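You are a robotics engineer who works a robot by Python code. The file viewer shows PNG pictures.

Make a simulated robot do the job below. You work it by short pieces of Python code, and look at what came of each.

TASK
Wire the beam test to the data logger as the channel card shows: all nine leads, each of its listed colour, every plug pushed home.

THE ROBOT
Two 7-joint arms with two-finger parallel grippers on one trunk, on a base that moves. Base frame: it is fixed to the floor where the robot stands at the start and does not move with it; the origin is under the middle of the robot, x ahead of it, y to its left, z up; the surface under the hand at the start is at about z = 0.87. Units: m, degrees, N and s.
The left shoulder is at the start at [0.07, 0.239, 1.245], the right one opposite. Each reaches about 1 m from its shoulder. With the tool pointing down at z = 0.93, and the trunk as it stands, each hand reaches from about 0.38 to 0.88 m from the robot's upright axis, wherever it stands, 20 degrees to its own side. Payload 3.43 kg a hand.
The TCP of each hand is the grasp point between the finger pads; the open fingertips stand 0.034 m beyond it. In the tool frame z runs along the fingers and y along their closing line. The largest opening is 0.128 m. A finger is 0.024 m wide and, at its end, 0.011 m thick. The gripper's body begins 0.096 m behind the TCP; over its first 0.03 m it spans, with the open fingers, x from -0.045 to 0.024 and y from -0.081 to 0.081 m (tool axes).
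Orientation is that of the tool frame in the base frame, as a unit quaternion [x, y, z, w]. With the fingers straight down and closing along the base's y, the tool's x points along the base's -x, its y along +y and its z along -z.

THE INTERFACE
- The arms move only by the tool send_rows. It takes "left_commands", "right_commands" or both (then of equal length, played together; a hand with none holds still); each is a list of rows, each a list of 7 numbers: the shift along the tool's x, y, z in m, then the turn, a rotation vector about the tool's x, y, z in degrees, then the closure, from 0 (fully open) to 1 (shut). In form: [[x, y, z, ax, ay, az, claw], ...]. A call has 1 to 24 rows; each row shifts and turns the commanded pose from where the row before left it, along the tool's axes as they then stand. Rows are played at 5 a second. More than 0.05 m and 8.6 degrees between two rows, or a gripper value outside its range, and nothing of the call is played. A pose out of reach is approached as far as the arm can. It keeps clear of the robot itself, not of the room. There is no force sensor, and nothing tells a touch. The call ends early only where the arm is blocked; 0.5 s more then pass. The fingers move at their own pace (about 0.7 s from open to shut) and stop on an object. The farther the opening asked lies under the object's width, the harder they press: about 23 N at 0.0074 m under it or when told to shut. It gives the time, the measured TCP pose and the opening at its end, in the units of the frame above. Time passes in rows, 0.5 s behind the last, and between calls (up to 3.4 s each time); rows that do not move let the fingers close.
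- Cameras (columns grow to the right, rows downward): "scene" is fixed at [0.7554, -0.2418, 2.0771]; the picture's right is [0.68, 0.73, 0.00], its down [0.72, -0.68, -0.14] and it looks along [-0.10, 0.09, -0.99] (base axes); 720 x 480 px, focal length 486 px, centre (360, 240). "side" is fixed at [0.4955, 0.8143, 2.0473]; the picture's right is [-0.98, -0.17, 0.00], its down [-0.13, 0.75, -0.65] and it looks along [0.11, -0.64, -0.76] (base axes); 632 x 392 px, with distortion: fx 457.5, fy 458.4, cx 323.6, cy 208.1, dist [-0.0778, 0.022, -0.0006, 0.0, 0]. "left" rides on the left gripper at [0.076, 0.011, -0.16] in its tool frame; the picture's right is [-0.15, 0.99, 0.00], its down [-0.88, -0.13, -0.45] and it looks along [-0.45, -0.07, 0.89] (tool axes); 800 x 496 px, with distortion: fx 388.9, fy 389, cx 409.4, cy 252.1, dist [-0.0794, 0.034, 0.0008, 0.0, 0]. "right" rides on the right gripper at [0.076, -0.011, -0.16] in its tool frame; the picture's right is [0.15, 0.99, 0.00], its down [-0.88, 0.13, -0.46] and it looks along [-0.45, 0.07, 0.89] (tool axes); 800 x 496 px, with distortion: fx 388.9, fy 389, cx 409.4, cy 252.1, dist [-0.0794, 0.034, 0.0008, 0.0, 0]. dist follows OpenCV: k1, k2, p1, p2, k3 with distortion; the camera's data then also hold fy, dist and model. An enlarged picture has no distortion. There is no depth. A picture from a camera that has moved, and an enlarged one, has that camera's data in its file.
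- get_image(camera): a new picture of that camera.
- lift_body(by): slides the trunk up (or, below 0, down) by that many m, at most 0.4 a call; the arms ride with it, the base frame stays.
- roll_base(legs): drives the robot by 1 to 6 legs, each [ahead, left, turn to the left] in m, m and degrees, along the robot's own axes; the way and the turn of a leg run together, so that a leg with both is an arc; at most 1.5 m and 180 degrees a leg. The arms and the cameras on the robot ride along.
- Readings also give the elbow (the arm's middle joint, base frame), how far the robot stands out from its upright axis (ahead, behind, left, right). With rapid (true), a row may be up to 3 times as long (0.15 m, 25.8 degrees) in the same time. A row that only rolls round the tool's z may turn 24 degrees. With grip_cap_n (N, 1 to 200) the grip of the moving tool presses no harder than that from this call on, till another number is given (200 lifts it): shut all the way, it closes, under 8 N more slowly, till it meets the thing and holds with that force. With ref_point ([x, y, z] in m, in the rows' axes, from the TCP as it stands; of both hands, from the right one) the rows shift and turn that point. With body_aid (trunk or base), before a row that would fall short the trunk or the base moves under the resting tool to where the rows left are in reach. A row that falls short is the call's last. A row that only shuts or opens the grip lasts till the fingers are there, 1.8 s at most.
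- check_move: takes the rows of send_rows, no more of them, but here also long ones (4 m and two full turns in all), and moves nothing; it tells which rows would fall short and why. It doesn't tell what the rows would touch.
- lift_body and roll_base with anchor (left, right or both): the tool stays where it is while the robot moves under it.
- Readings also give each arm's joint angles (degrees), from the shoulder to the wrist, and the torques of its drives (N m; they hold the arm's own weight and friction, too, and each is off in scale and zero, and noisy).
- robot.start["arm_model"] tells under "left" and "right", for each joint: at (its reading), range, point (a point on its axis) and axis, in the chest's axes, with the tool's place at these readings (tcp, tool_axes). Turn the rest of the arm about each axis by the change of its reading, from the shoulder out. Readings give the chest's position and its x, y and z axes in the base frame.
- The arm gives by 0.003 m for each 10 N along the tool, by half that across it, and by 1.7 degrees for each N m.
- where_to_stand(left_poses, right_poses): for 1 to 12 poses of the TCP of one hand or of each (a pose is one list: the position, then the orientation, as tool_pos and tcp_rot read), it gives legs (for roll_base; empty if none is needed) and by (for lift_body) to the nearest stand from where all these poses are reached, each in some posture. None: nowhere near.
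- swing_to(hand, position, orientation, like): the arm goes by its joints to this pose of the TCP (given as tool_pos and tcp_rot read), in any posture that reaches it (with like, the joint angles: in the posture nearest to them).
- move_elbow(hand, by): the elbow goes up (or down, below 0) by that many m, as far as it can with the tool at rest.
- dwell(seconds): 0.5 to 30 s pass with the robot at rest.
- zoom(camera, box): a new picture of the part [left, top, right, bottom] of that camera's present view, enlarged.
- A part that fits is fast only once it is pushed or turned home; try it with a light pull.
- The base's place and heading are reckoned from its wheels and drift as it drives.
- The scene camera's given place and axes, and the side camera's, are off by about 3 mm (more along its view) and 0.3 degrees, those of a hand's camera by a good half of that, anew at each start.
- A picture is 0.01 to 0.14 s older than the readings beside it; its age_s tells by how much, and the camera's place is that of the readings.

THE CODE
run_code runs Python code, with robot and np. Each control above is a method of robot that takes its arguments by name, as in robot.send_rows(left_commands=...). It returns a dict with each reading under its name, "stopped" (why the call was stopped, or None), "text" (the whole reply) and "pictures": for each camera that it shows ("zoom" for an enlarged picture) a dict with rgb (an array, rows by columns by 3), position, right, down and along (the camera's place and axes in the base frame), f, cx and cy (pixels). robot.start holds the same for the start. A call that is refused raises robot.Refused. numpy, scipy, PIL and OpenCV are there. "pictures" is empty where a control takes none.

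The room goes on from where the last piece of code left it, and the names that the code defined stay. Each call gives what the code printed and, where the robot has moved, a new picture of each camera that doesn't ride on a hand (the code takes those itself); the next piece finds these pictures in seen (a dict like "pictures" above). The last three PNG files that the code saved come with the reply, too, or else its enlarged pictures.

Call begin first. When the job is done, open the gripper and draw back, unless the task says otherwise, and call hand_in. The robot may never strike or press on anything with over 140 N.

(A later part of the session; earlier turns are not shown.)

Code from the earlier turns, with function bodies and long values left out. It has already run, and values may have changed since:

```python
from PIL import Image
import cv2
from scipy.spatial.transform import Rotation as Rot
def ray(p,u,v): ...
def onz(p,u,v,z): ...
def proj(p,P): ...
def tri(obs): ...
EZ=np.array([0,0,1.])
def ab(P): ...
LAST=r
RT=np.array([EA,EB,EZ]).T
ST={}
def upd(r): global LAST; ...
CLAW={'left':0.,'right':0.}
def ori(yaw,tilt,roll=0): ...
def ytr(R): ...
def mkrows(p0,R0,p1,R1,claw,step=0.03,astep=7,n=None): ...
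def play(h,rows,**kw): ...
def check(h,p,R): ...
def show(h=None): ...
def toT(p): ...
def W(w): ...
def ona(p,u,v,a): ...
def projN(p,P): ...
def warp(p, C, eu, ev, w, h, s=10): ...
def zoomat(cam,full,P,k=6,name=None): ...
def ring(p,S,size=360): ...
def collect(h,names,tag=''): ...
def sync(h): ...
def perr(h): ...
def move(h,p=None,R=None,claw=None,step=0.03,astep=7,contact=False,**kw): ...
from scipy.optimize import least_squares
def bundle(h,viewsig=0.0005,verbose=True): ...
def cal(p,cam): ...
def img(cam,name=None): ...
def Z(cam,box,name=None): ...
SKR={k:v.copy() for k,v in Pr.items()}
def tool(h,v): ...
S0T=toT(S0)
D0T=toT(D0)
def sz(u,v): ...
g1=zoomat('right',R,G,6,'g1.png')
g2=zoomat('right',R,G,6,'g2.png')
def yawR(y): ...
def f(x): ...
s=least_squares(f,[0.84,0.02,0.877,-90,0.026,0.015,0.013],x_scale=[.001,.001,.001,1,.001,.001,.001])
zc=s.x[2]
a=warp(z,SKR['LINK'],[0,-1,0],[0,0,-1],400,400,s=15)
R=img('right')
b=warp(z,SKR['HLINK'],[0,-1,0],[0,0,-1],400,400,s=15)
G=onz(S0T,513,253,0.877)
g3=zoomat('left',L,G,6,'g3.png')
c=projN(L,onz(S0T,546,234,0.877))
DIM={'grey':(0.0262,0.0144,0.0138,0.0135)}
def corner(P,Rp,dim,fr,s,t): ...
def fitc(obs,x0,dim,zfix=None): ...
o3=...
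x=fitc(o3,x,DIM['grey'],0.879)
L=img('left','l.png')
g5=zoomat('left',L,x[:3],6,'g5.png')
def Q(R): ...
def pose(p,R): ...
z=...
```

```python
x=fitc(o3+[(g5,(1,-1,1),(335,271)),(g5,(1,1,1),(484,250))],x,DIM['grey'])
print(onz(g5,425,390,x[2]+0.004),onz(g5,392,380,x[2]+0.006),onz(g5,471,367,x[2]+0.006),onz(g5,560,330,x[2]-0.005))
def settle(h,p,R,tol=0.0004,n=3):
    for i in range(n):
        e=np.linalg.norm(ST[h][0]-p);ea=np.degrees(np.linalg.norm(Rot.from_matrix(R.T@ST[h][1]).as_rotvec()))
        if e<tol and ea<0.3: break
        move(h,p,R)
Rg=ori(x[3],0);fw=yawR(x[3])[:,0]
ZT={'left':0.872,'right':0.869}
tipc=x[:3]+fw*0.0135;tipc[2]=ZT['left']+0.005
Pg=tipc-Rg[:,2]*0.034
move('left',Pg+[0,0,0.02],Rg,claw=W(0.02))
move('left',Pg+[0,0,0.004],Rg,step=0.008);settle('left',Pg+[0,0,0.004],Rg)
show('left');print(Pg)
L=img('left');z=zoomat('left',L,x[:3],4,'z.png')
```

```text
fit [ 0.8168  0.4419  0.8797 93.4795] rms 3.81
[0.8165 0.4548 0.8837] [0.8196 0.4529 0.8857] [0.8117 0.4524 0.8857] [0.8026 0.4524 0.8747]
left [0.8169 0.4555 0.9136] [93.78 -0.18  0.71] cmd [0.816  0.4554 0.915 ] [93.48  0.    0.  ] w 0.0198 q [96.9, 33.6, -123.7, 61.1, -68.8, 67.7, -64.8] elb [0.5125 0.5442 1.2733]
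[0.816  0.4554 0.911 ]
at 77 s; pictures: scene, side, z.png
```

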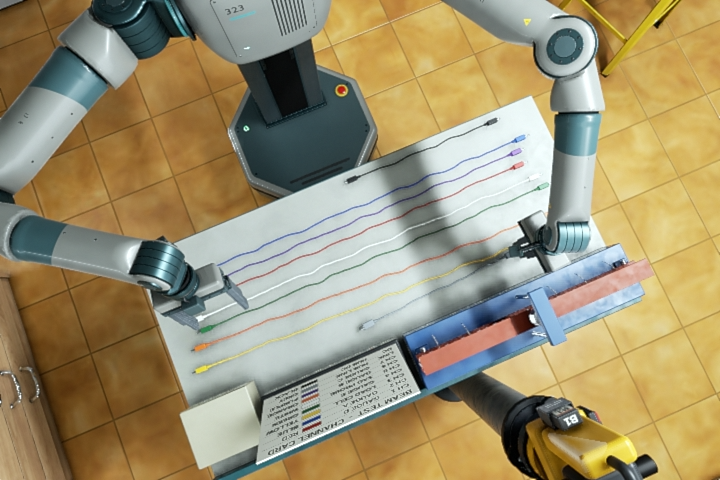

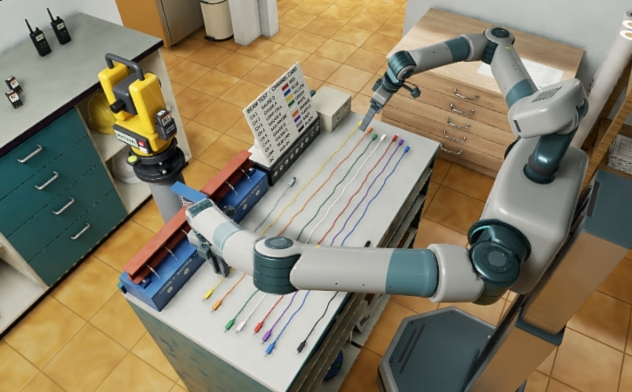

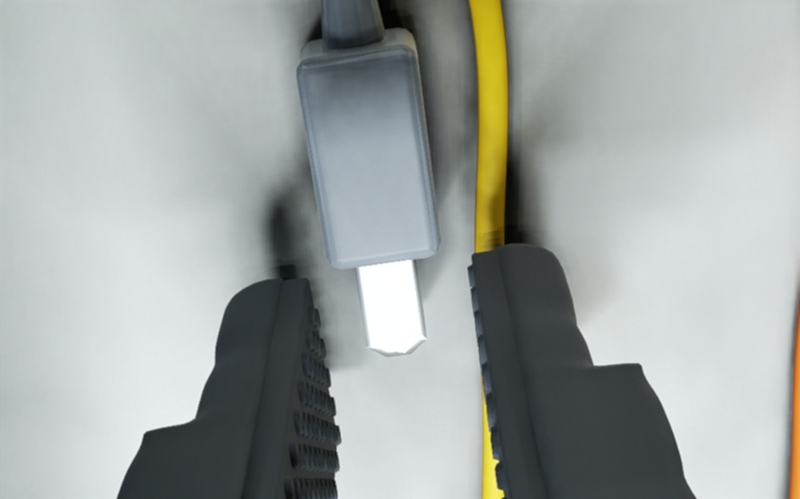

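```python
def rel(h,d,claw=None,n=1,rot=(0,0,0),**kw):
    # shift in table axes, rot = rotation vector (deg) in table axes; no resync
    if claw is not None: CLAW[h]=claw
    R=ST[h][1];d=np.array(d,float)
    rows=[[float(v) for v in R.T@d/n]+[float(v) for v in R.T@np.array(rot,float)/n]+[CLAW[h]]]*n
    return play(h,rows,**kw)
def grip(h,claw,**kw):
    CLAW[h]=claw
    return play(h,[[0,0,0,0,0,0,claw]],**kw)
p0=ST['left'][0].copy()
rel('left',[0,0.0005,-0.002]);print(ST['left'][0]-p0)
grip('left',W(0.012));show('left')
grip('left',1.0);show('left')
L=img('left');z=zoomat('left',L,x[:3],4,'z1.png')
rel('left',[0,0,0.03],n=3);show('left')
L=img('left');z=zoomat('left',L,tool('left',[0.012,0,0.03]),4,'z2.png')
```

```text
[-0.0006 -0.0002  0.0012]
left [0.8183 0.4559 0.9147] [93.2  -0.28  0.78] cmd [0.816  0.4554 0.915 ] [93.48  0.    0.  ] w 0.0122 q [96.7, 33.6, -123.6, 61.0, -68.9, 67.7, -65.4] elb [0.51   0.5442 1.2717]
left [0.8184 0.4563 0.9145] [93.85 -0.46  0.34] cmd [0.816  0.4554 0.915 ] [93.48  0.    0.  ] w 0.0069 q [96.8, 33.9, -123.6, 61.4, -69.0, 67.2, -64.7] elb [0.5085 0.5475 1.2743]
left [0.8167 0.4556 0.9439] [93.85 -0.46  0.34] cmd [0.816  0.4554 0.915 ] [93.48  0.    0.  ] w 0.0069 q [99.3, 34.5, -123.0, 62.6, -68.9, 69.6, -64.3] elb [0.5054 0.5519 1.2891]
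at 80 s; pictures: scene, side, z1.png, z2.png
```

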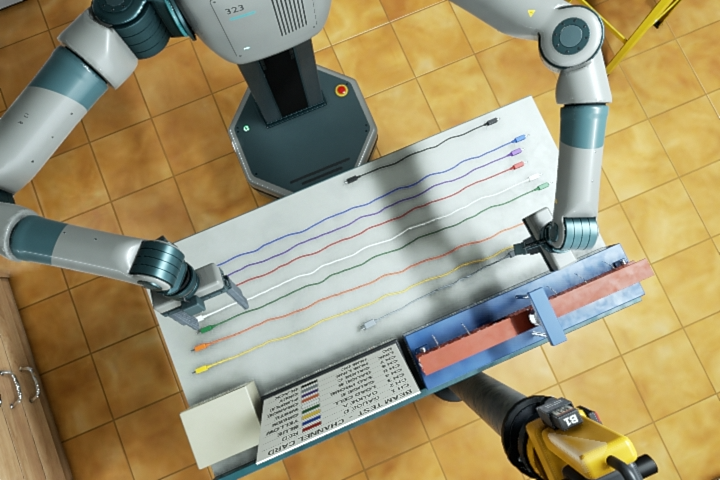

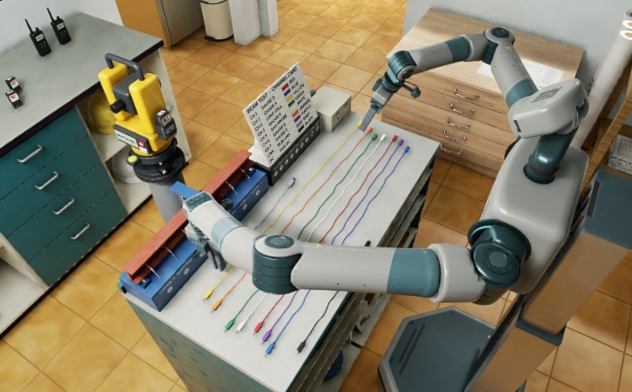

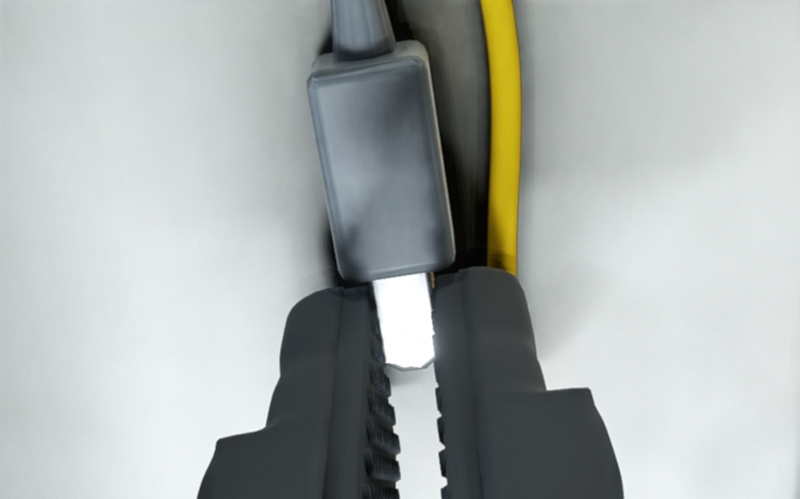

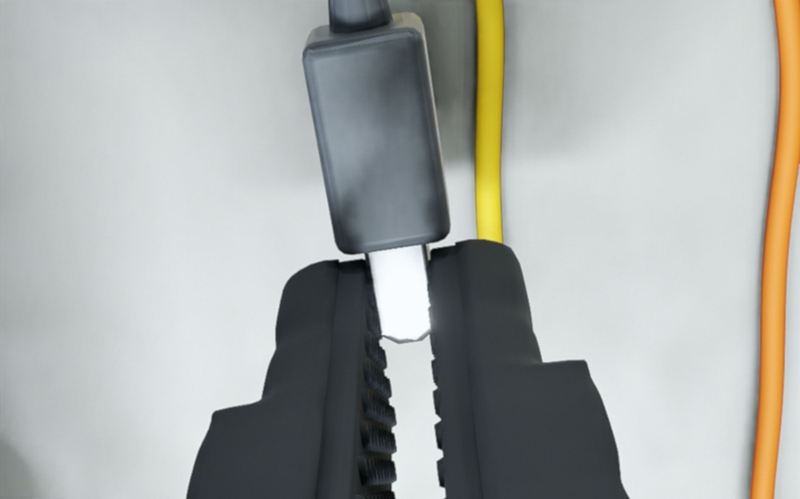

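```python
def camtool(p,h):
    P,R=p['st'][h];A=np.array([p['right'],p['down'],p['along']]).T
    return R.T@(p['position']-P),R.T@A
for p,h in [(g1,'right'),(g2,'right'),(R,'right'),(g3,'left'),(g5,'left'),(L,'left')]:
    t,A=camtool(p,h);print(h,t*1000,np.degrees(Rot.from_matrix(A).as_rotvec()))
# right hand test in free air
ref=img('right');print(ref['position'],ST['right'][0])
for d in ([0,0,0],[0,0,0],[0,0,-0.001],[0,0,-0.001],[0,0,0.001],[0,0,0.001],[0,0.001,0],[0,0.001,0],[0,-0.001,0],[0,-0.001,0]):
    rel('right',d);p=img('right')
    g0=cv2.cvtColor(ref['rgb'],cv2.COLOR_RGB2GRAY).astype(np.float32)[20:170,330:490];g=cv2.cvtColor(p['rgb'],cv2.COLOR_RGB2GRAY).astype(np.float32)[20:170,330:490]
    print(d,(p['position']-ref['position'])*1000,(ST['right'][0]-ref['st']['right'][0])*1000,ytr(ST['right'][1]),np.round(np.degrees(p['along']-ref['along']),2),LAST['right_joint angles'])
```

```text
right [  74.5122  -10.5827 -158.5731] [-22.4345 -19.2508  80.067 ]
right [  77.1878   -9.8246 -160.14  ] [-22.3384 -19.1386  80.0231]
right [  78.6015  -11.5612 -158.3971] [-22.5079 -19.2221  80.1468]
left [  73.5096    8.5894 -162.462 ] [-19.9333 -23.4058  96.5851]
left [  74.2674    9.597  -161.2249] [-20.0405 -23.2969  96.547 ]
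left [  74.4074    8.6469 -161.7551] [-20.0447 -23.446   96.6502]
[ 0.5506 -0.2596  1.1711] [ 0.6801 -0.2491  1.0489]
[0, 0, 0] [-0.0001 -0.0002  0.0002] [0. 0. 0.] [-0.15 20.35  0.03] [ 0.    0.   -0.01] [98.1, 60.9, -96.1, 116.5, -103.3, 77.6, -122.6]
[0, 0, 0] [-0.0346  0.0937  0.    ] [-0.0345  0.0938  0.    ] [-0.15 20.47  0.05] [0.   0.01 0.  ] [98.1, 60.9, -96.1, 116.5, -103.3, 77.6, -122.6]
[0, 0, -0.001] [ 1.7458 -1.2787  0.1999] [-1.2103 -0.765  -1.1   ] [-0.15 20.47  0.05] [-0.06 -0.09 -0.07] [98.0, 60.9, -96.1, 116.5, -103.4, 77.5, -122.6]
[0, 0, -0.001] [ 1.746  -1.2786  0.0999] [-1.2103 -0.765  -1.3   ] [-0.15 20.47  0.05] [-0.05 -0.1  -0.07] [98.0, 60.9, -96.1, 116.5, -103.4, 77.5, -122.6]
[0, 0, 0.001] [ 1.7458 -1.2789  0.0998] [-1.2103 -0.765  -1.3   ] [-0.15 20.47  0.05] [-0.06 -0.1  -0.07] [97.9, 60.9, -96.1, 116.5, -103.4, 77.5, -122.6]
[0, 0, 0.001] [ 2.2532 -0.3445  0.2022] [-0.6817 -0.4639  1.8   ] [-0.15 20.47  0.05] [-0.1   0.02 -0.1 ] [98.1, 60.9, -96.0, 116.4, -103.2, 77.6, -122.7]
[0, 0.001, 0] [0.6829 0.4614 1.1977] [ 0.2762 -0.7508  1.7   ] [-0.15 20.47  0.05] [ 0.04 -0.06  0.03] [98.1, 60.9, -96.0, 116.6, -103.2, 77.7, -122.5]
[0, 0.001, 0] [2.3573 1.3982 1.2022] [0.6233 2.3604 2.1   ] [-0.15 20.47  0.05] [-0.1   0.01 -0.11] [98.1, 60.8, -96.0, 116.5, -103.2, 77.7, -122.5]
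[0, -0.001, 0] [2.4512 1.4329 1.2023] [0.6826 2.4888 2.1   ] [-0.15 20.47  0.05] [-0.1  -0.   -0.11] [98.1, 60.8, -96.0, 116.5, -103.2, 77.7, -122.5]
[0, -0.001, 0] [ 1.1926 -1.8     1.901 ] [-0.8792 -0.2169  1.2   ] [-0.04 20.36  0.01] [-0.05  0.01 -0.05] [98.0, 61.0, -96.0, 116.5, -103.2, 77.6, -122.7]
at 84 s; pictures: scene, side
```

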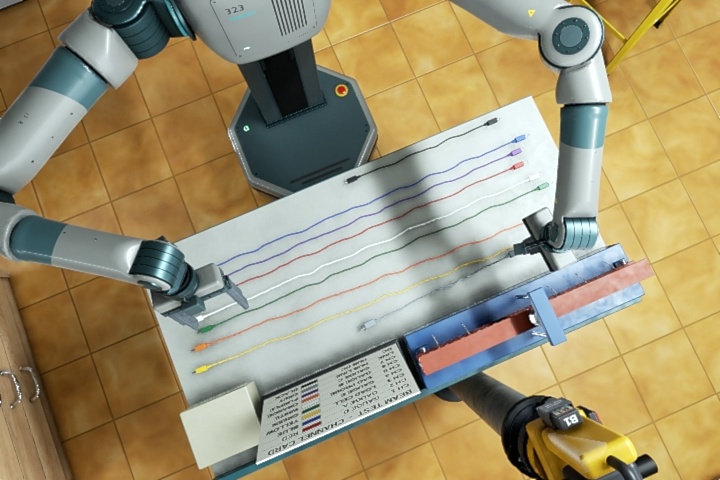

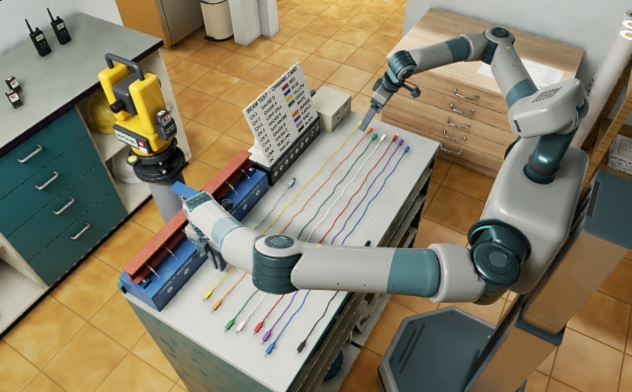

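```python
move('left',[0.78,0.43,1.0],ori(80,0),step=0.015,astep=4)
move('left',[0.77,0.30,1.10],ori(45,0),step=0.015,astep=4)
upd(robot.lift_body(by=0.10))
show()
move('left',[0.77,0.14,1.22],ori(10,0),step=0.015,astep=4)
upd(robot.lift_body(by=0.10))
show()
```

```text
left [0.7704 0.2991 1.1968] [44.91  0.14  0.09] cmd [0.77 0.3  1.1 ] [45.  0.  0.] w 0.0069 q [112.7, 28.6, -116.6, 79.4, -67.6, 79.5, -91.0] elb [0.5046 0.5095 1.4845]
right [ 0.6801 -0.2499  1.1487] [-0.04 20.47  0.03] cmd [ 0.68 -0.25  1.05] [-0. 20.  0.] w 0.1019 q [98.2, 60.9, -96.5, 116.5, -103.3, 77.3, -122.5] elb [ 0.3727 -0.5076  1.3793]
left [0.7705 0.1413 1.3195] [10.44  0.08  0.35] cmd [0.77 0.14 1.22] [10.  0.  0.] w 0.0069 q [110.5, 12.8, -109.5, 71.5, -66.6, 83.2, -115.8] elb [0.5409 0.3984 1.5872]
right [ 0.6809 -0.2503  1.2485] [ 0.09 20.45  0.12] cmd [ 0.68 -0.25  1.05] [-0. 20.  0.] w 0.1019 q [97.9, 60.8, -96.3, 116.5, -103.5, 77.3, -122.4] elb [ 0.3756 -0.5082  1.4789]
at 95 s; pictures: scene, side
```

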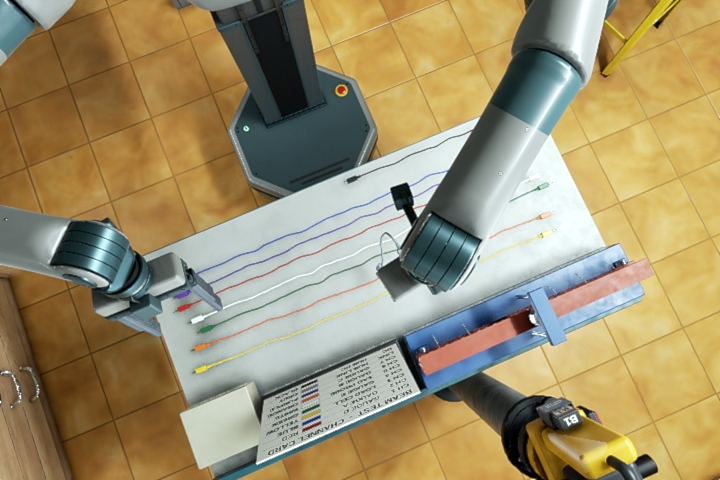

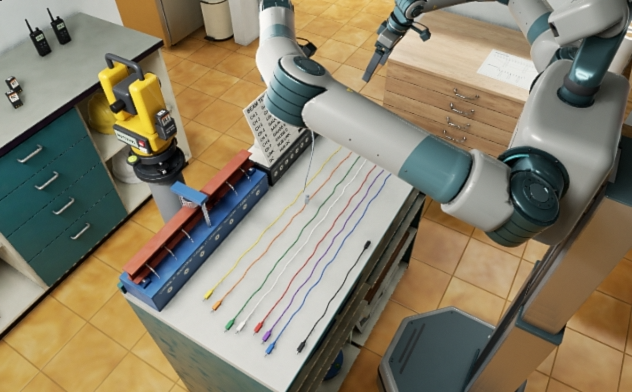

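```python
PH=np.array([0.70,0.08,1.31])   # body front centre
Rl=ori(0,0,-45);Rr=ori(0,15,45)
pl=PH-Rl@np.array([0.0135,0,0.0345])
move('left',pl,Rl,step=0.015,astep=4)
up=Rot.from_euler('x',45,degrees=True).as_matrix()@EZ
def gpos(P,R,fw,up,back=0.016,depth=0.003): return P-fw*back-up*depth-R[:,2]*0.034
pr=gpos(PH,Rr,np.array([1.,0,0]),up)
move('right',pr+up*0.06,Rr,claw=W(0.034))
show()
R=img('right','r.png');L=img('left')
h1=zoomat('right',R,PH+[-0.01,0,0],5,'z1.png');h2=zoomat('left',L,PH+[-0.01,0,0],5,'z2.png')
```

```text
left [0.7125 0.1046 1.3364] [ -0.18  -0.24 -44.97] cmd [0.7135 0.1044 1.3344] [ -0.   0. -45.] w 0.0069 q [96.6, 34.4, -90.6, 93.9, -58.2, 55.0, -128.7] elb [0.5097 0.5476 1.488 ]
right [0.6743 0.0184 1.3739] [-0.18 20.28 44.93] cmd [0.6752 0.0165 1.3735] [-0.   20.75 45.  ] w 0.0338 q [94.4, 46.6, -80.6, 113.8, -81.1, 53.4, -105.8] elb [ 0.4559 -0.4377  1.4742]
at 107 s; pictures: scene, side, r.png, z1.png, z2.png
```

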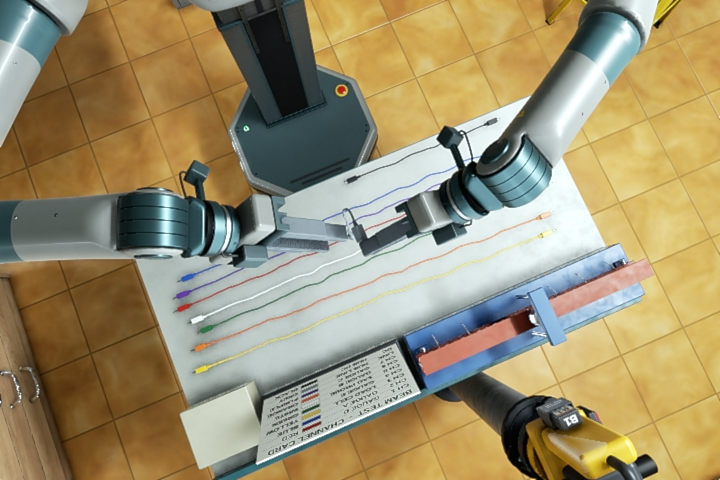

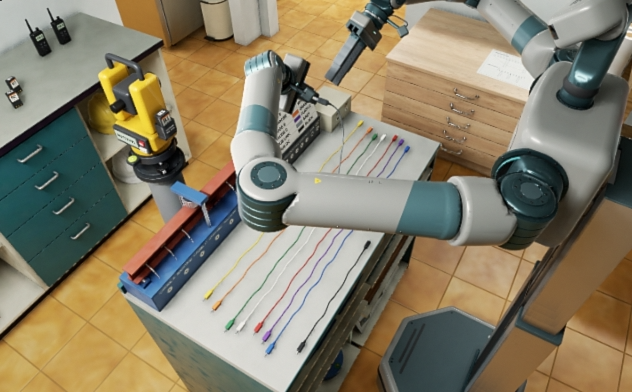

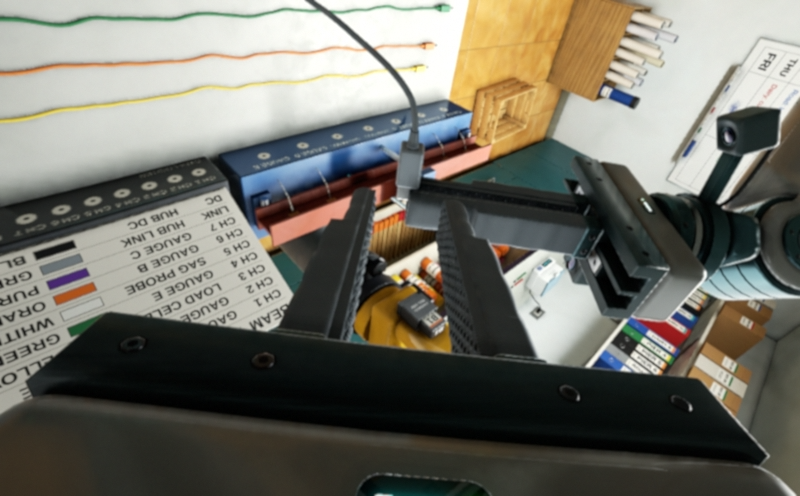

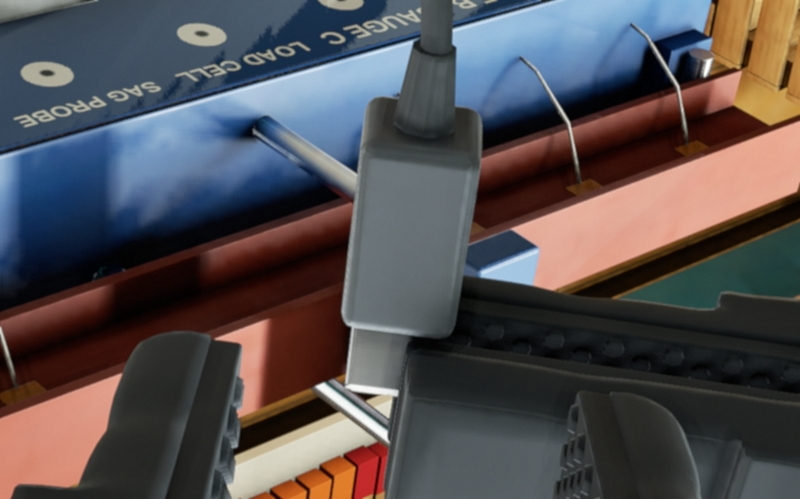

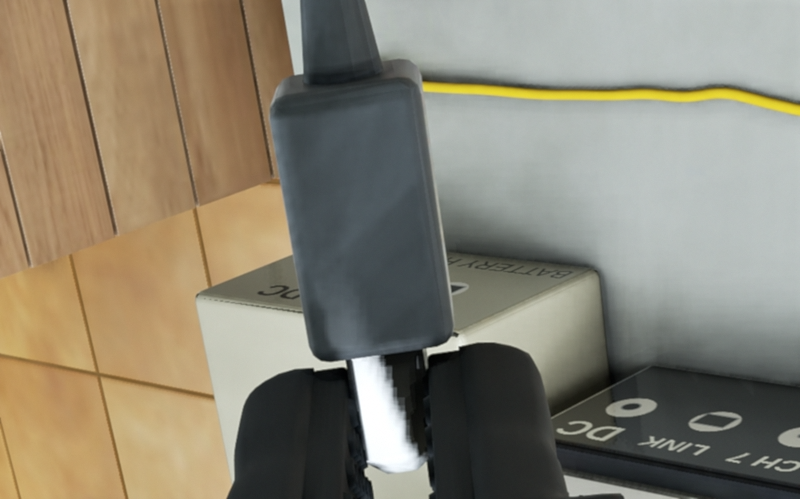

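```python
def fit6(obs,P0,R0,dim,sig=3):
    def f(x):
        Rp=R0@Rot.from_rotvec(x[3:]).as_matrix()
        return np.concatenate([projN(p,corner(x[:3],Rp,dim,*c))-uv for p,c,uv in obs]+[x[3:]/np.radians(sig)*3])
    s=least_squares(f,np.r_[P0,0,0,0],x_scale=0.001);x=s.x
    print('fit',x[:3],np.degrees(x[3:]),'rms',np.sqrt(np.mean(s.fun**2)).round(2));return x[:3],R0@Rot.from_rotvec(x[3:]).as_matrix()
R45=Rot.from_euler('x',45,degrees=True).as_matrix()
dg=(0.0262,0.0138,0.0144)
o1=[(h1,(0,-1,1),(362,140)),(h1,(0,1,1),(481,148)),(h1,(1,-1,1),(341,327)),(h1,(1,1,1),(455,340))]
o2=[(h2,(1,1,1),(310,362)),(h2,(0,1,1),(270,104)),(h2,(1,1,-1),(455,342)),(h2,(0,1,-1),(420,82))]
fit6(o1,PH,R45,dg);fit6(o2,PH,R45,dg)
P,Rp=fit6(o1+o2,PH,R45,dg)
pr=gpos(P,Rr,Rp[:,0],Rp[:,2],back=0.017)
move('right',pr+up*0.02,Rr,claw=W(0.028),step=0.01)
move('right',pr,Rr,step=0.005)
show();print(pr)
R=img('right');L=img('left')
h1=zoomat('right',R,P+[-0.01,0,0],4,'z1.png');h2=zoomat('left',L,P+[-0.01,0,0],4,'z2.png')
```

```text
fit [0.6895 0.0708 1.3197] [-1.2454  1.3941  1.8761] rms 1.54
fit [0.6973 0.0803 1.3141] [-0.3501 -0.758  -1.5229] rms 1.28
fit [0.6976 0.0797 1.3127] [ 5.0015 -1.5035  1.0012] rms 5.74
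left [0.7128 0.105  1.3363] [ -0.18  -0.24 -44.97] cmd [0.7135 0.1044 1.3344] [ -0.   0. -45.] w 0.0069 q [96.6, 34.4, -90.6, 93.9, -58.2, 55.0, -128.7] elb [0.5097 0.5476 1.488 ]
right [0.6709 0.0598 1.3319] [ 0.16 21.01 45.22] cmd [0.6719 0.0589 1.3335] [-0.   20.75 45.  ] w 0.0279 q [90.9, 42.3, -83.1, 115.6, -90.6, 49.3, -98.9] elb [ 0.476  -0.4148  1.4546]
[0.6719 0.0589 1.3335]
at 115 s; pictures: scene, side, z1.png, z2.png
```

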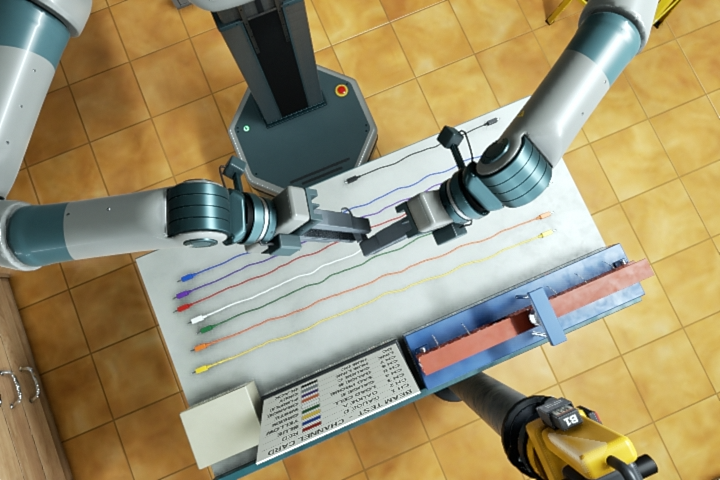

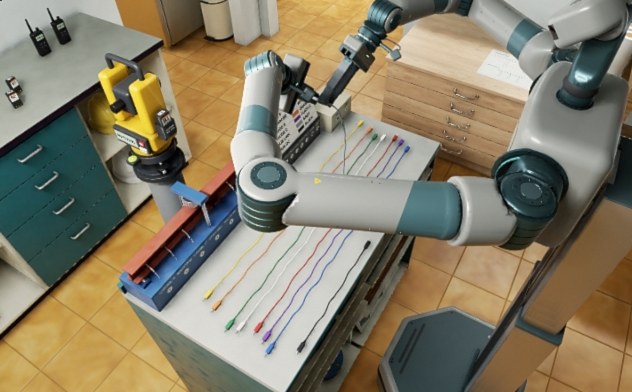

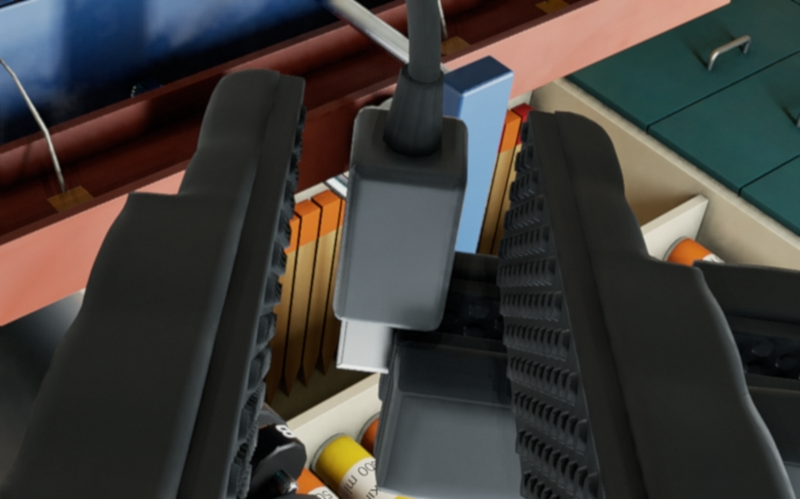

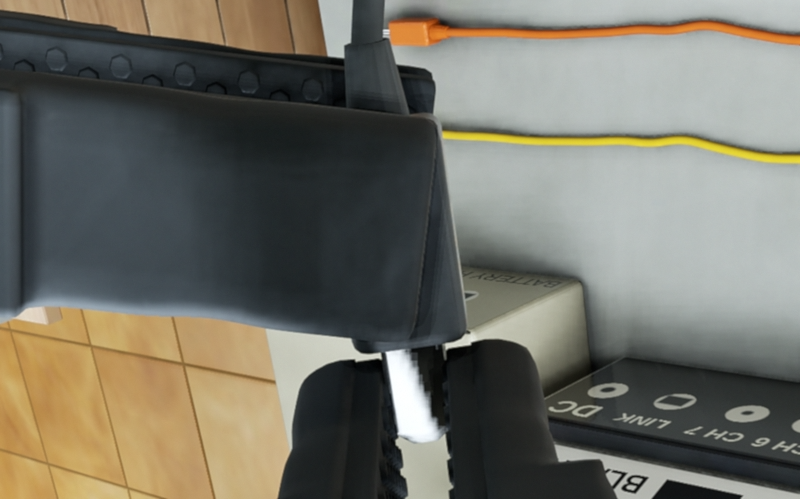

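```python
rel('right',up*0.001)
grip('right',W(0.018));grip('right',1.0);show('right')
grip('left',W(0.03))
move('left',ST['left'][0]-Rl[:,2]*0.04+[0.005,0,0],step=0.01)
show()
R=img('right');L=img('left')
h1=zoomat('right',R,P+[-0.01,0,0],4,'z1.png');h2=zoomat('left',L,P+[-0.01,0,0],4,'z2.png')
```

```text
right [0.6728 0.0585 1.3331] [ 0.32 21.11 45.32] cmd [0.6719 0.0589 1.3335] [-0.   20.75 45.  ] w 0.014 q [90.9, 42.4, -83.0, 115.5, -90.3, 49.4, -99.1] elb [ 0.4778 -0.414   1.4547]
left [0.7171 0.1332 1.3657] [ -0.19  -0.21 -45.07] cmd [0.7177 0.1335 1.3647] [ -0.19  -0.21 -45.07] w 0.0301 q [98.0, 36.8, -88.5, 92.4, -55.9, 59.3, -130.5] elb [0.4957 0.5595 1.498 ]
right [0.6725 0.0598 1.3324] [ 0.24 21.23 45.34] cmd [0.6719 0.0589 1.3335] [-0.   20.75 45.  ] w 0.014 q [90.9, 42.4, -83.0, 115.5, -90.4, 49.4, -99.0] elb [ 0.4778 -0.414   1.4547]
at 123 s; pictures: scene, side, z1.png, z2.png
```

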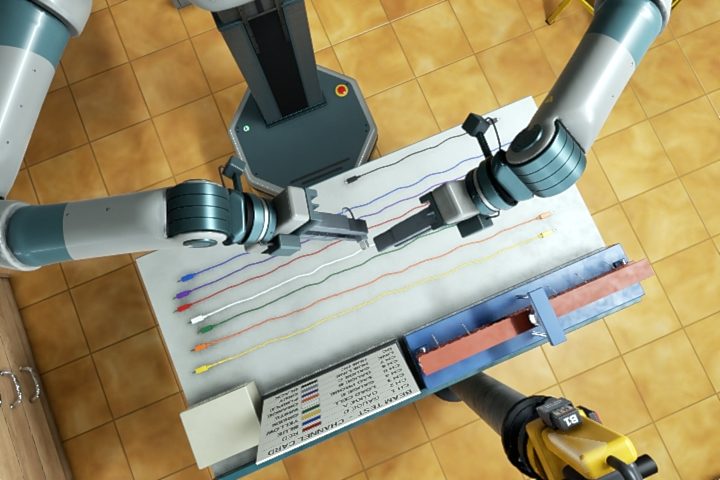

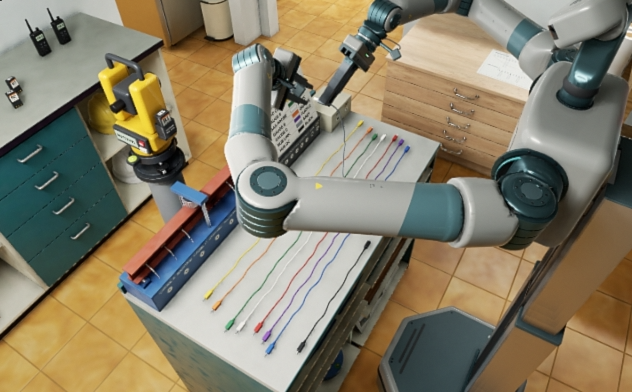

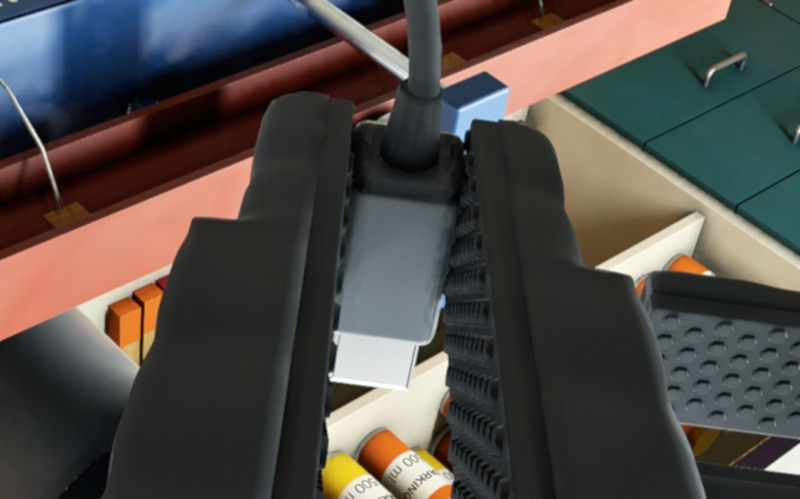

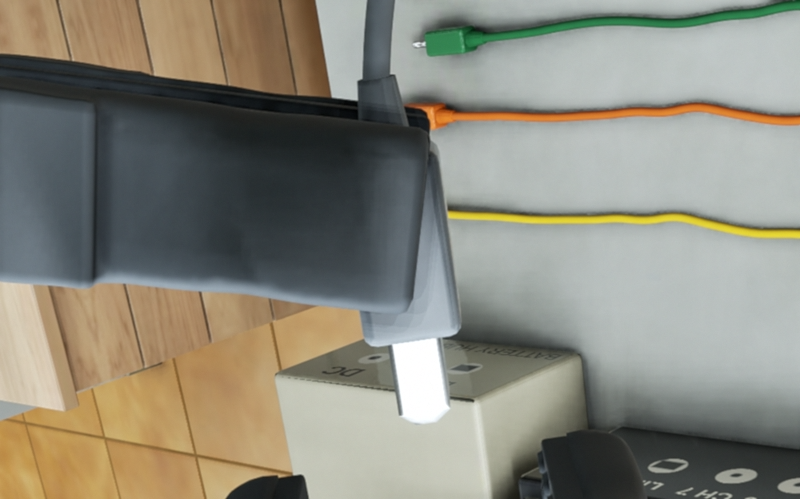

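```python
move('left',[0.68,0.30,1.36],ori(0,15))
move('left',[0.62,0.42,1.30],ori(-20,25))
move('right',[0.66,0.0,1.34],ori(-20,15),step=0.015,astep=4)
move('right',[0.515,-0.01,1.34],ori(-90,15),step=0.015,astep=4)
upd(robot.dwell(seconds=3))
show()
L=img('left','l.png');R=img('right','r.png')
```

```text
left [0.6202 0.4204 1.3003] [-19.96  25.25  -0.12] cmd [0.62 0.42 1.3 ] [-20.  25.   0.] w 0.0301 q [115.8, 68.6, -108.2, 127.1, -95.2, 69.3, -139.9] elb [0.3106 0.7158 1.5174]
right [ 0.5159 -0.0083  1.3415] [-90.04  15.3   -0.16] cmd [ 0.515 -0.01   1.34 ] [-90.  15.   0.] w 0.014 q [118.2, 22.1, -100.9, 121.0, -66.1, 92.6, 3.9] elb [ 0.503  -0.2793  1.6324]
at 140 s; pictures: scene, side, l.png, r.png
```

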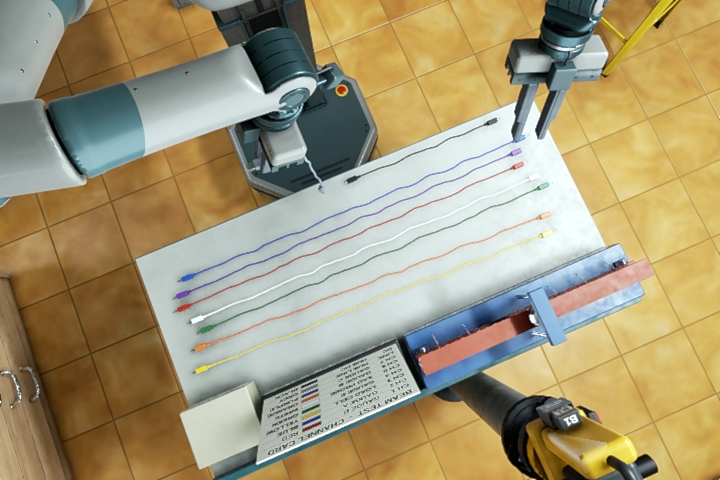

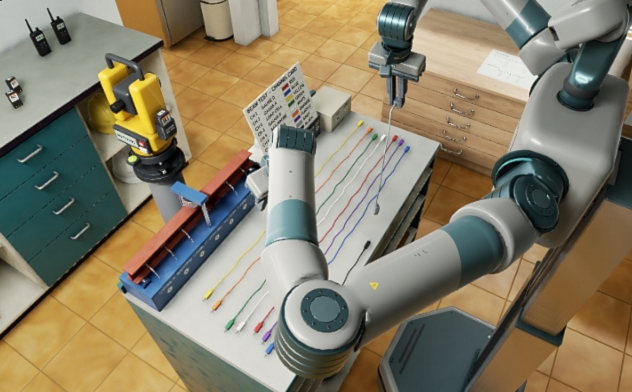

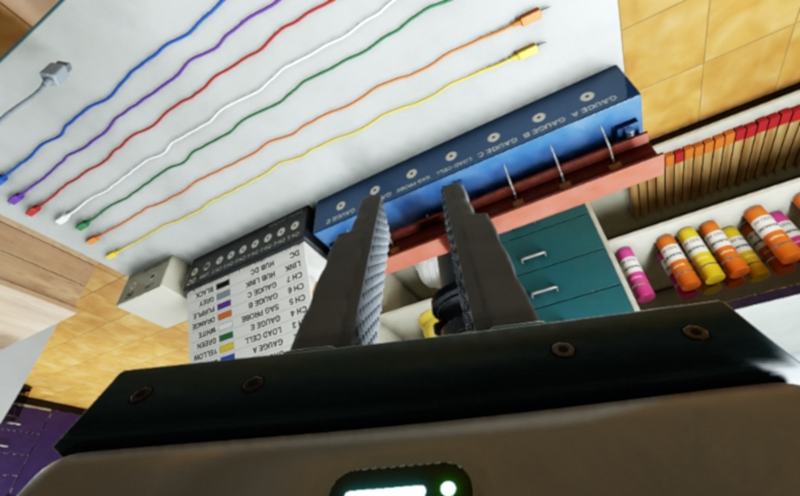

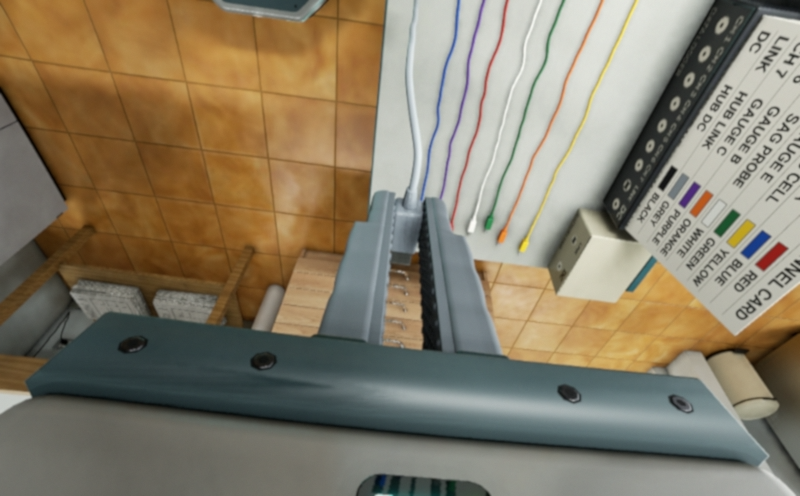

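```python
P,e=tri([(S0T,322,189),(D0T,377,209)]);print(P,e)
print(tri([(S0T,322,189),(L,55,74)]))
z=zoomat('left',L,P,6,'z1.png')
Z('side',[345,180,410,235],'z2.png');None
```

```text
[0.5027 0.0583 0.9564] [0.0006, 0.0006]
(array([0.5069, 0.0571, 0.9843]), [0.0035, 0.0035])
at 144 s; pictures: z1.png, z2.png
```

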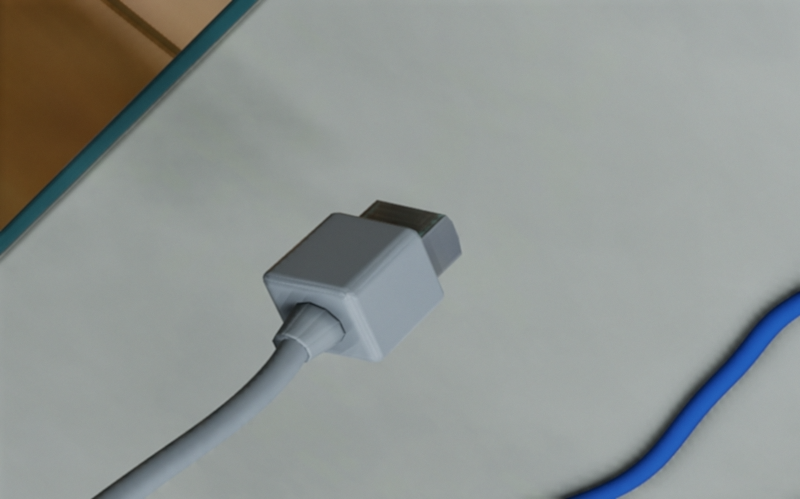

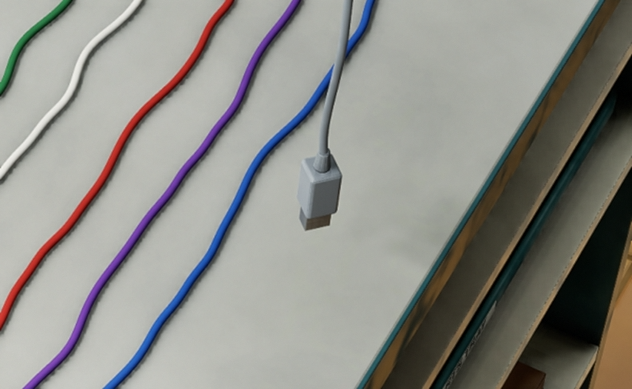

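```python
def hang():
    pass
A_,B_,C_=[onz(z,*uv,0.94) for uv in [(380,201),(445,215),(463,252)]]
print(A_,B_,C_,np.linalg.norm(B_-A_),np.linalg.norm(C_-B_),np.degrees(np.arctan2(*(B_-A_)[1::-1])),np.degrees(np.arctan2(*(C_-B_)[1::-1])))
A_,B_,C_=[onz(z,*uv,0.975) for uv in [(263,277),(348,293),(380,364)]]
print(np.linalg.norm(B_-A_),np.linalg.norm(C_-B_),np.degrees(np.arctan2(*(B_-A_)[1::-1])),np.degrees(np.arctan2(*(C_-B_)[1::-1])))
```

```text
[0.4972 0.0512 0.94  ] [0.5047 0.059  0.94  ] [0.5104 0.0544 0.94  ] 0.010820443723116677 0.0072857920513118585 46.398620583988254 -38.75143540674053
0.013396549943167253 0.014006419829570403 47.754121768471144 -43.11223062074037
at 144 s; pictures: none, as the robot has not moved
```

```python
move('right',[0.478,0.0,1.34],ori(-132,15),step=0.01,astep=3)
upd(robot.lift_body(by=-0.05))
upd(robot.dwell(seconds=3))
show('right')
L=img('left');z=zoomat('left',L,[0.505,0.058,0.91],5,'z1.png')
zs=Z('side',[345,190,410,245],'z2.png')
```

```text
right [ 0.4762 -0.0001  1.2882] [-132.12   14.85    0.25] cmd [0.478 0.    1.34 ] [-132.   15.    0.] w 0.014 q [121.9, 22.4, -106.0, 122.0, -55.8, 83.9, 41.9] elb [ 0.4916 -0.2825  1.6029]
at 152 s; pictures: scene, side, z1.png, z2.png
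```

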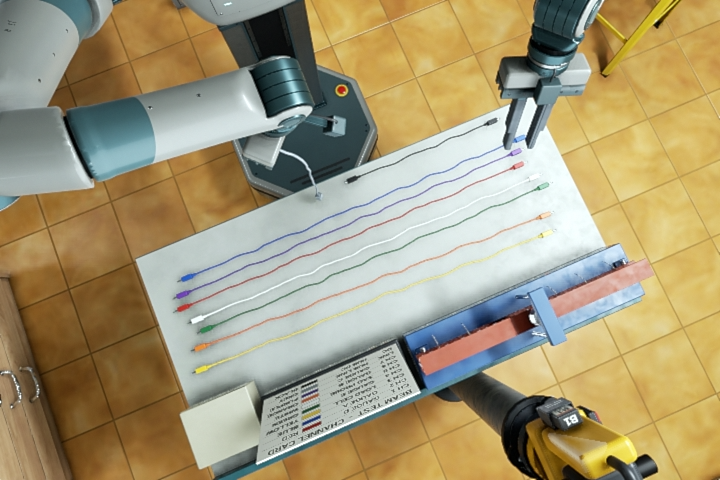

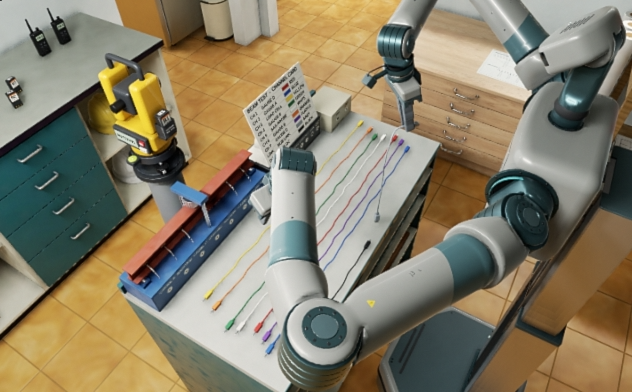

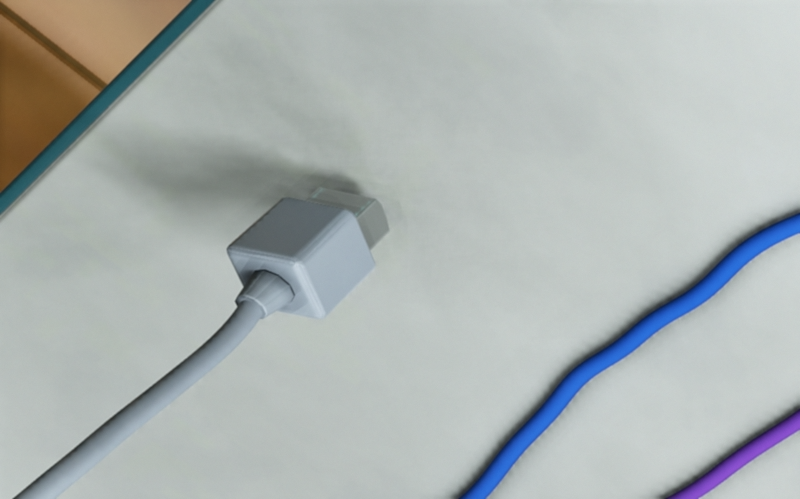

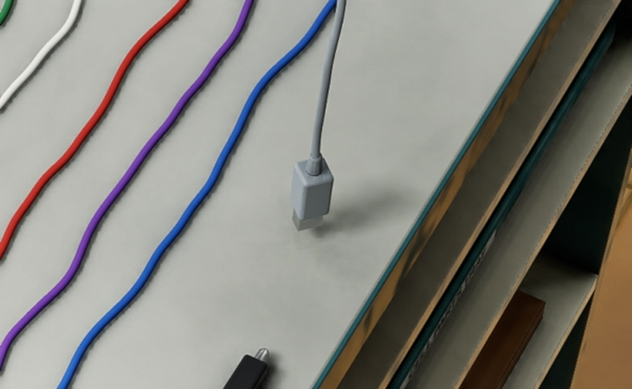

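```python
print(tri([(z,375,200),(zs,299,231)]),tri([(z,300,262),(zs,305,187)]))
hp=ST['right'][0].copy()
move('right',hp+[0,0.02,0.004],step=0.003)
upd(robot.dwell(seconds=2))
hp=ST['right'][0].copy()
d=np.array([np.cos(np.radians(-48)),np.sin(np.radians(-48)),0])
move('right',hp+[0,0,-0.016],step=0.004)
move('right',hp+[0,0,-0.024]+d*0.04,step=0.005)
move('right',hp+[0,0,-0.05]+d*0.09,step=0.006)
show('right')
L=img('left');z=zoomat('left',L,[0.51,0.065,0.88],4,'z1.png')
zs=Z('side',[335,185,410,245],'z2.png')
```

```text
(array([0.5045, 0.051 , 0.8799]), [0.0007, 0.0007]) (array([0.5032, 0.055 , 0.9172]), [0.0008, 0.0008])
right [ 0.5351 -0.0469  1.2417] [-132.12   14.85    0.25] cmd [ 0.5357 -0.0465  1.2421] [-132.12   14.85    0.25] w 0.014 q [116.9, 27.7, -111.3, 117.3, -63.8, 85.0, 33.0] elb [ 0.4945 -0.322   1.5612]
at 162 s; pictures: scene, side, z1.png, z2.png
```

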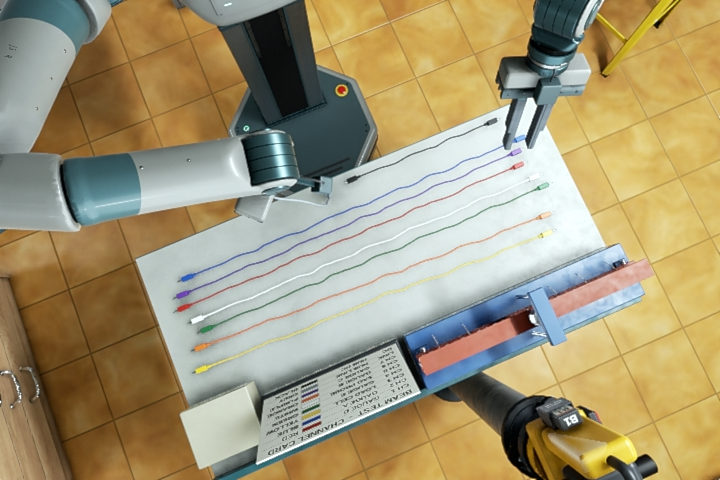

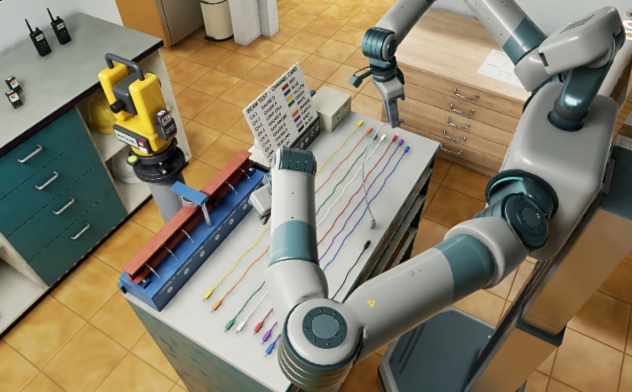

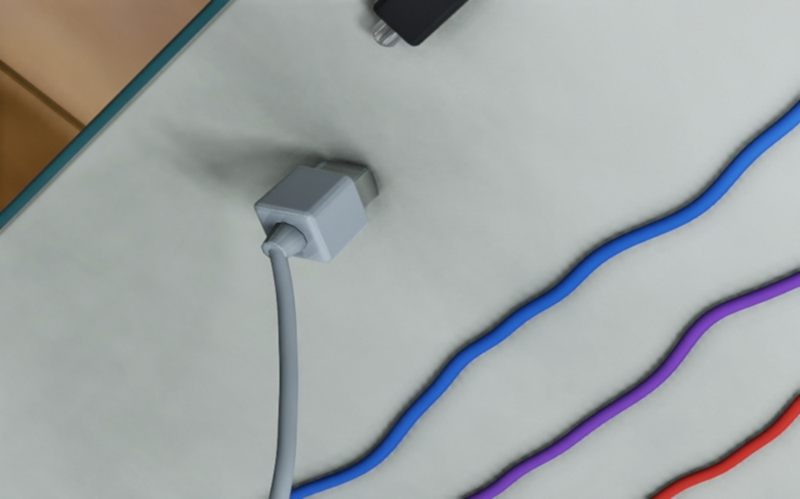

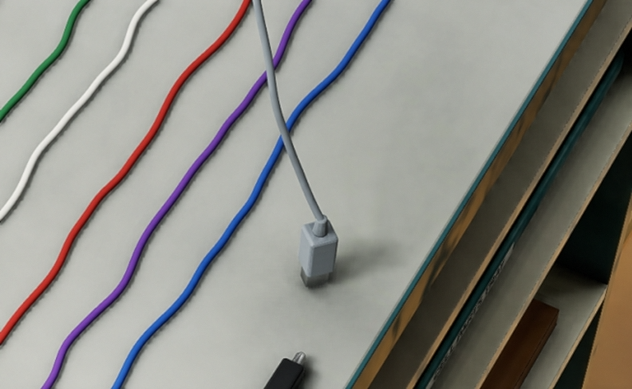

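```python
move('right',hp+[0,0,-0.075]+d*0.15,step=0.008)
move('right',hp+[0,0,-0.11]+d*0.21,step=0.008)
show('right')
L=img('left');z=zoomat('left',L,[0.52,0.055,0.88],4,'z1.png')
zs=Z('side',[325,175,410,245],'z2.png')
```

```text
right [ 0.6172 -0.1349  1.182 ] [-132.12   14.85    0.25] cmd [ 0.616  -0.1357  1.1821] [-132.12   14.85    0.25] w 0.014 q [110.5, 34.9, -116.8, 106.4, -73.3, 85.7, 16.9] elb [ 0.4916 -0.3716  1.5131]
at 167 s; pictures: scene, side, z1.png, z2.png
```

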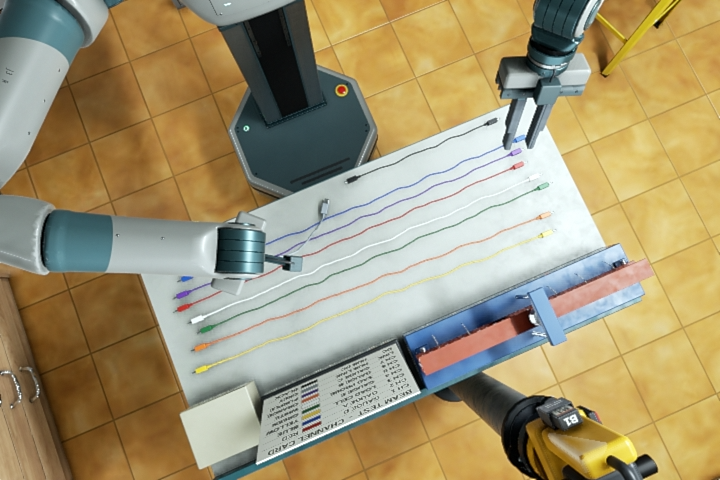

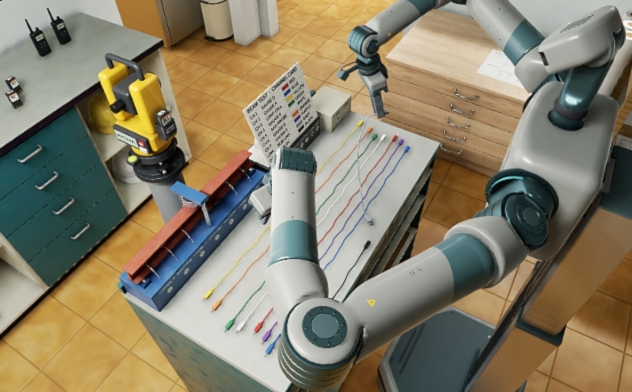

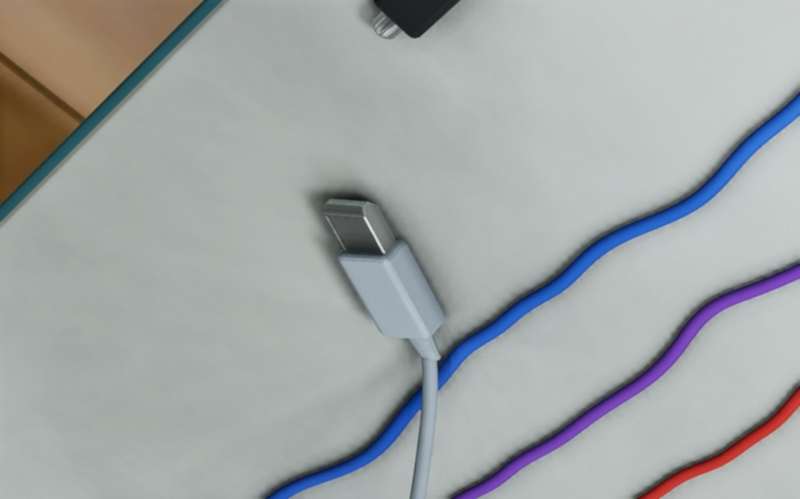

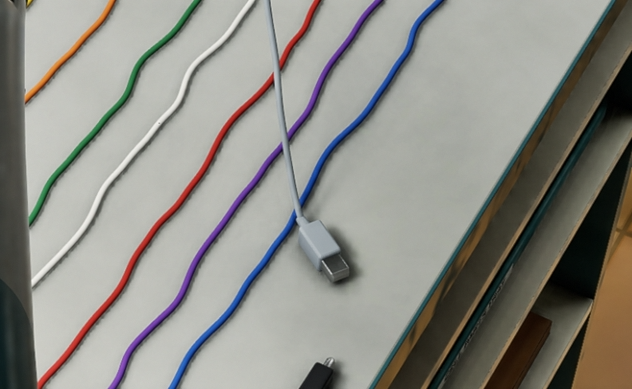

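```python
move('right',[0.50,-0.17,1.16],ori(-100,15),step=0.012,astep=4)
upd(robot.lift_body(by=-0.15,anchor='right'))
print(LAST['trunk travel left (down, up)'],LAST['chest position'])
move('right',[0.485,-0.27,1.06],ori(-95,15),step=0.012)
move('right',[0.49,-0.335,0.97],ori(-92,15),step=0.012)
move('right',[0.50,-0.37,0.925],ori(-90,15),step=0.008)
show('right')
Z('scene',[130,170,370,330],'z1.png');None
```

```text
[-0.725, 0.215] [0.1006, 0.0592, 1.2448]
right [ 0.5005 -0.3696  0.9235] [-89.75  14.92   0.07] cmd [ 0.5   -0.37   0.925] [-90.  15.   0.] w 0.014 q [105.8, 73.2, -125.2, 128.3, -107.8, 83.7, -33.2] elb [ 0.286  -0.5512  1.2673]
at 181 s; pictures: scene, side, z1.png
```

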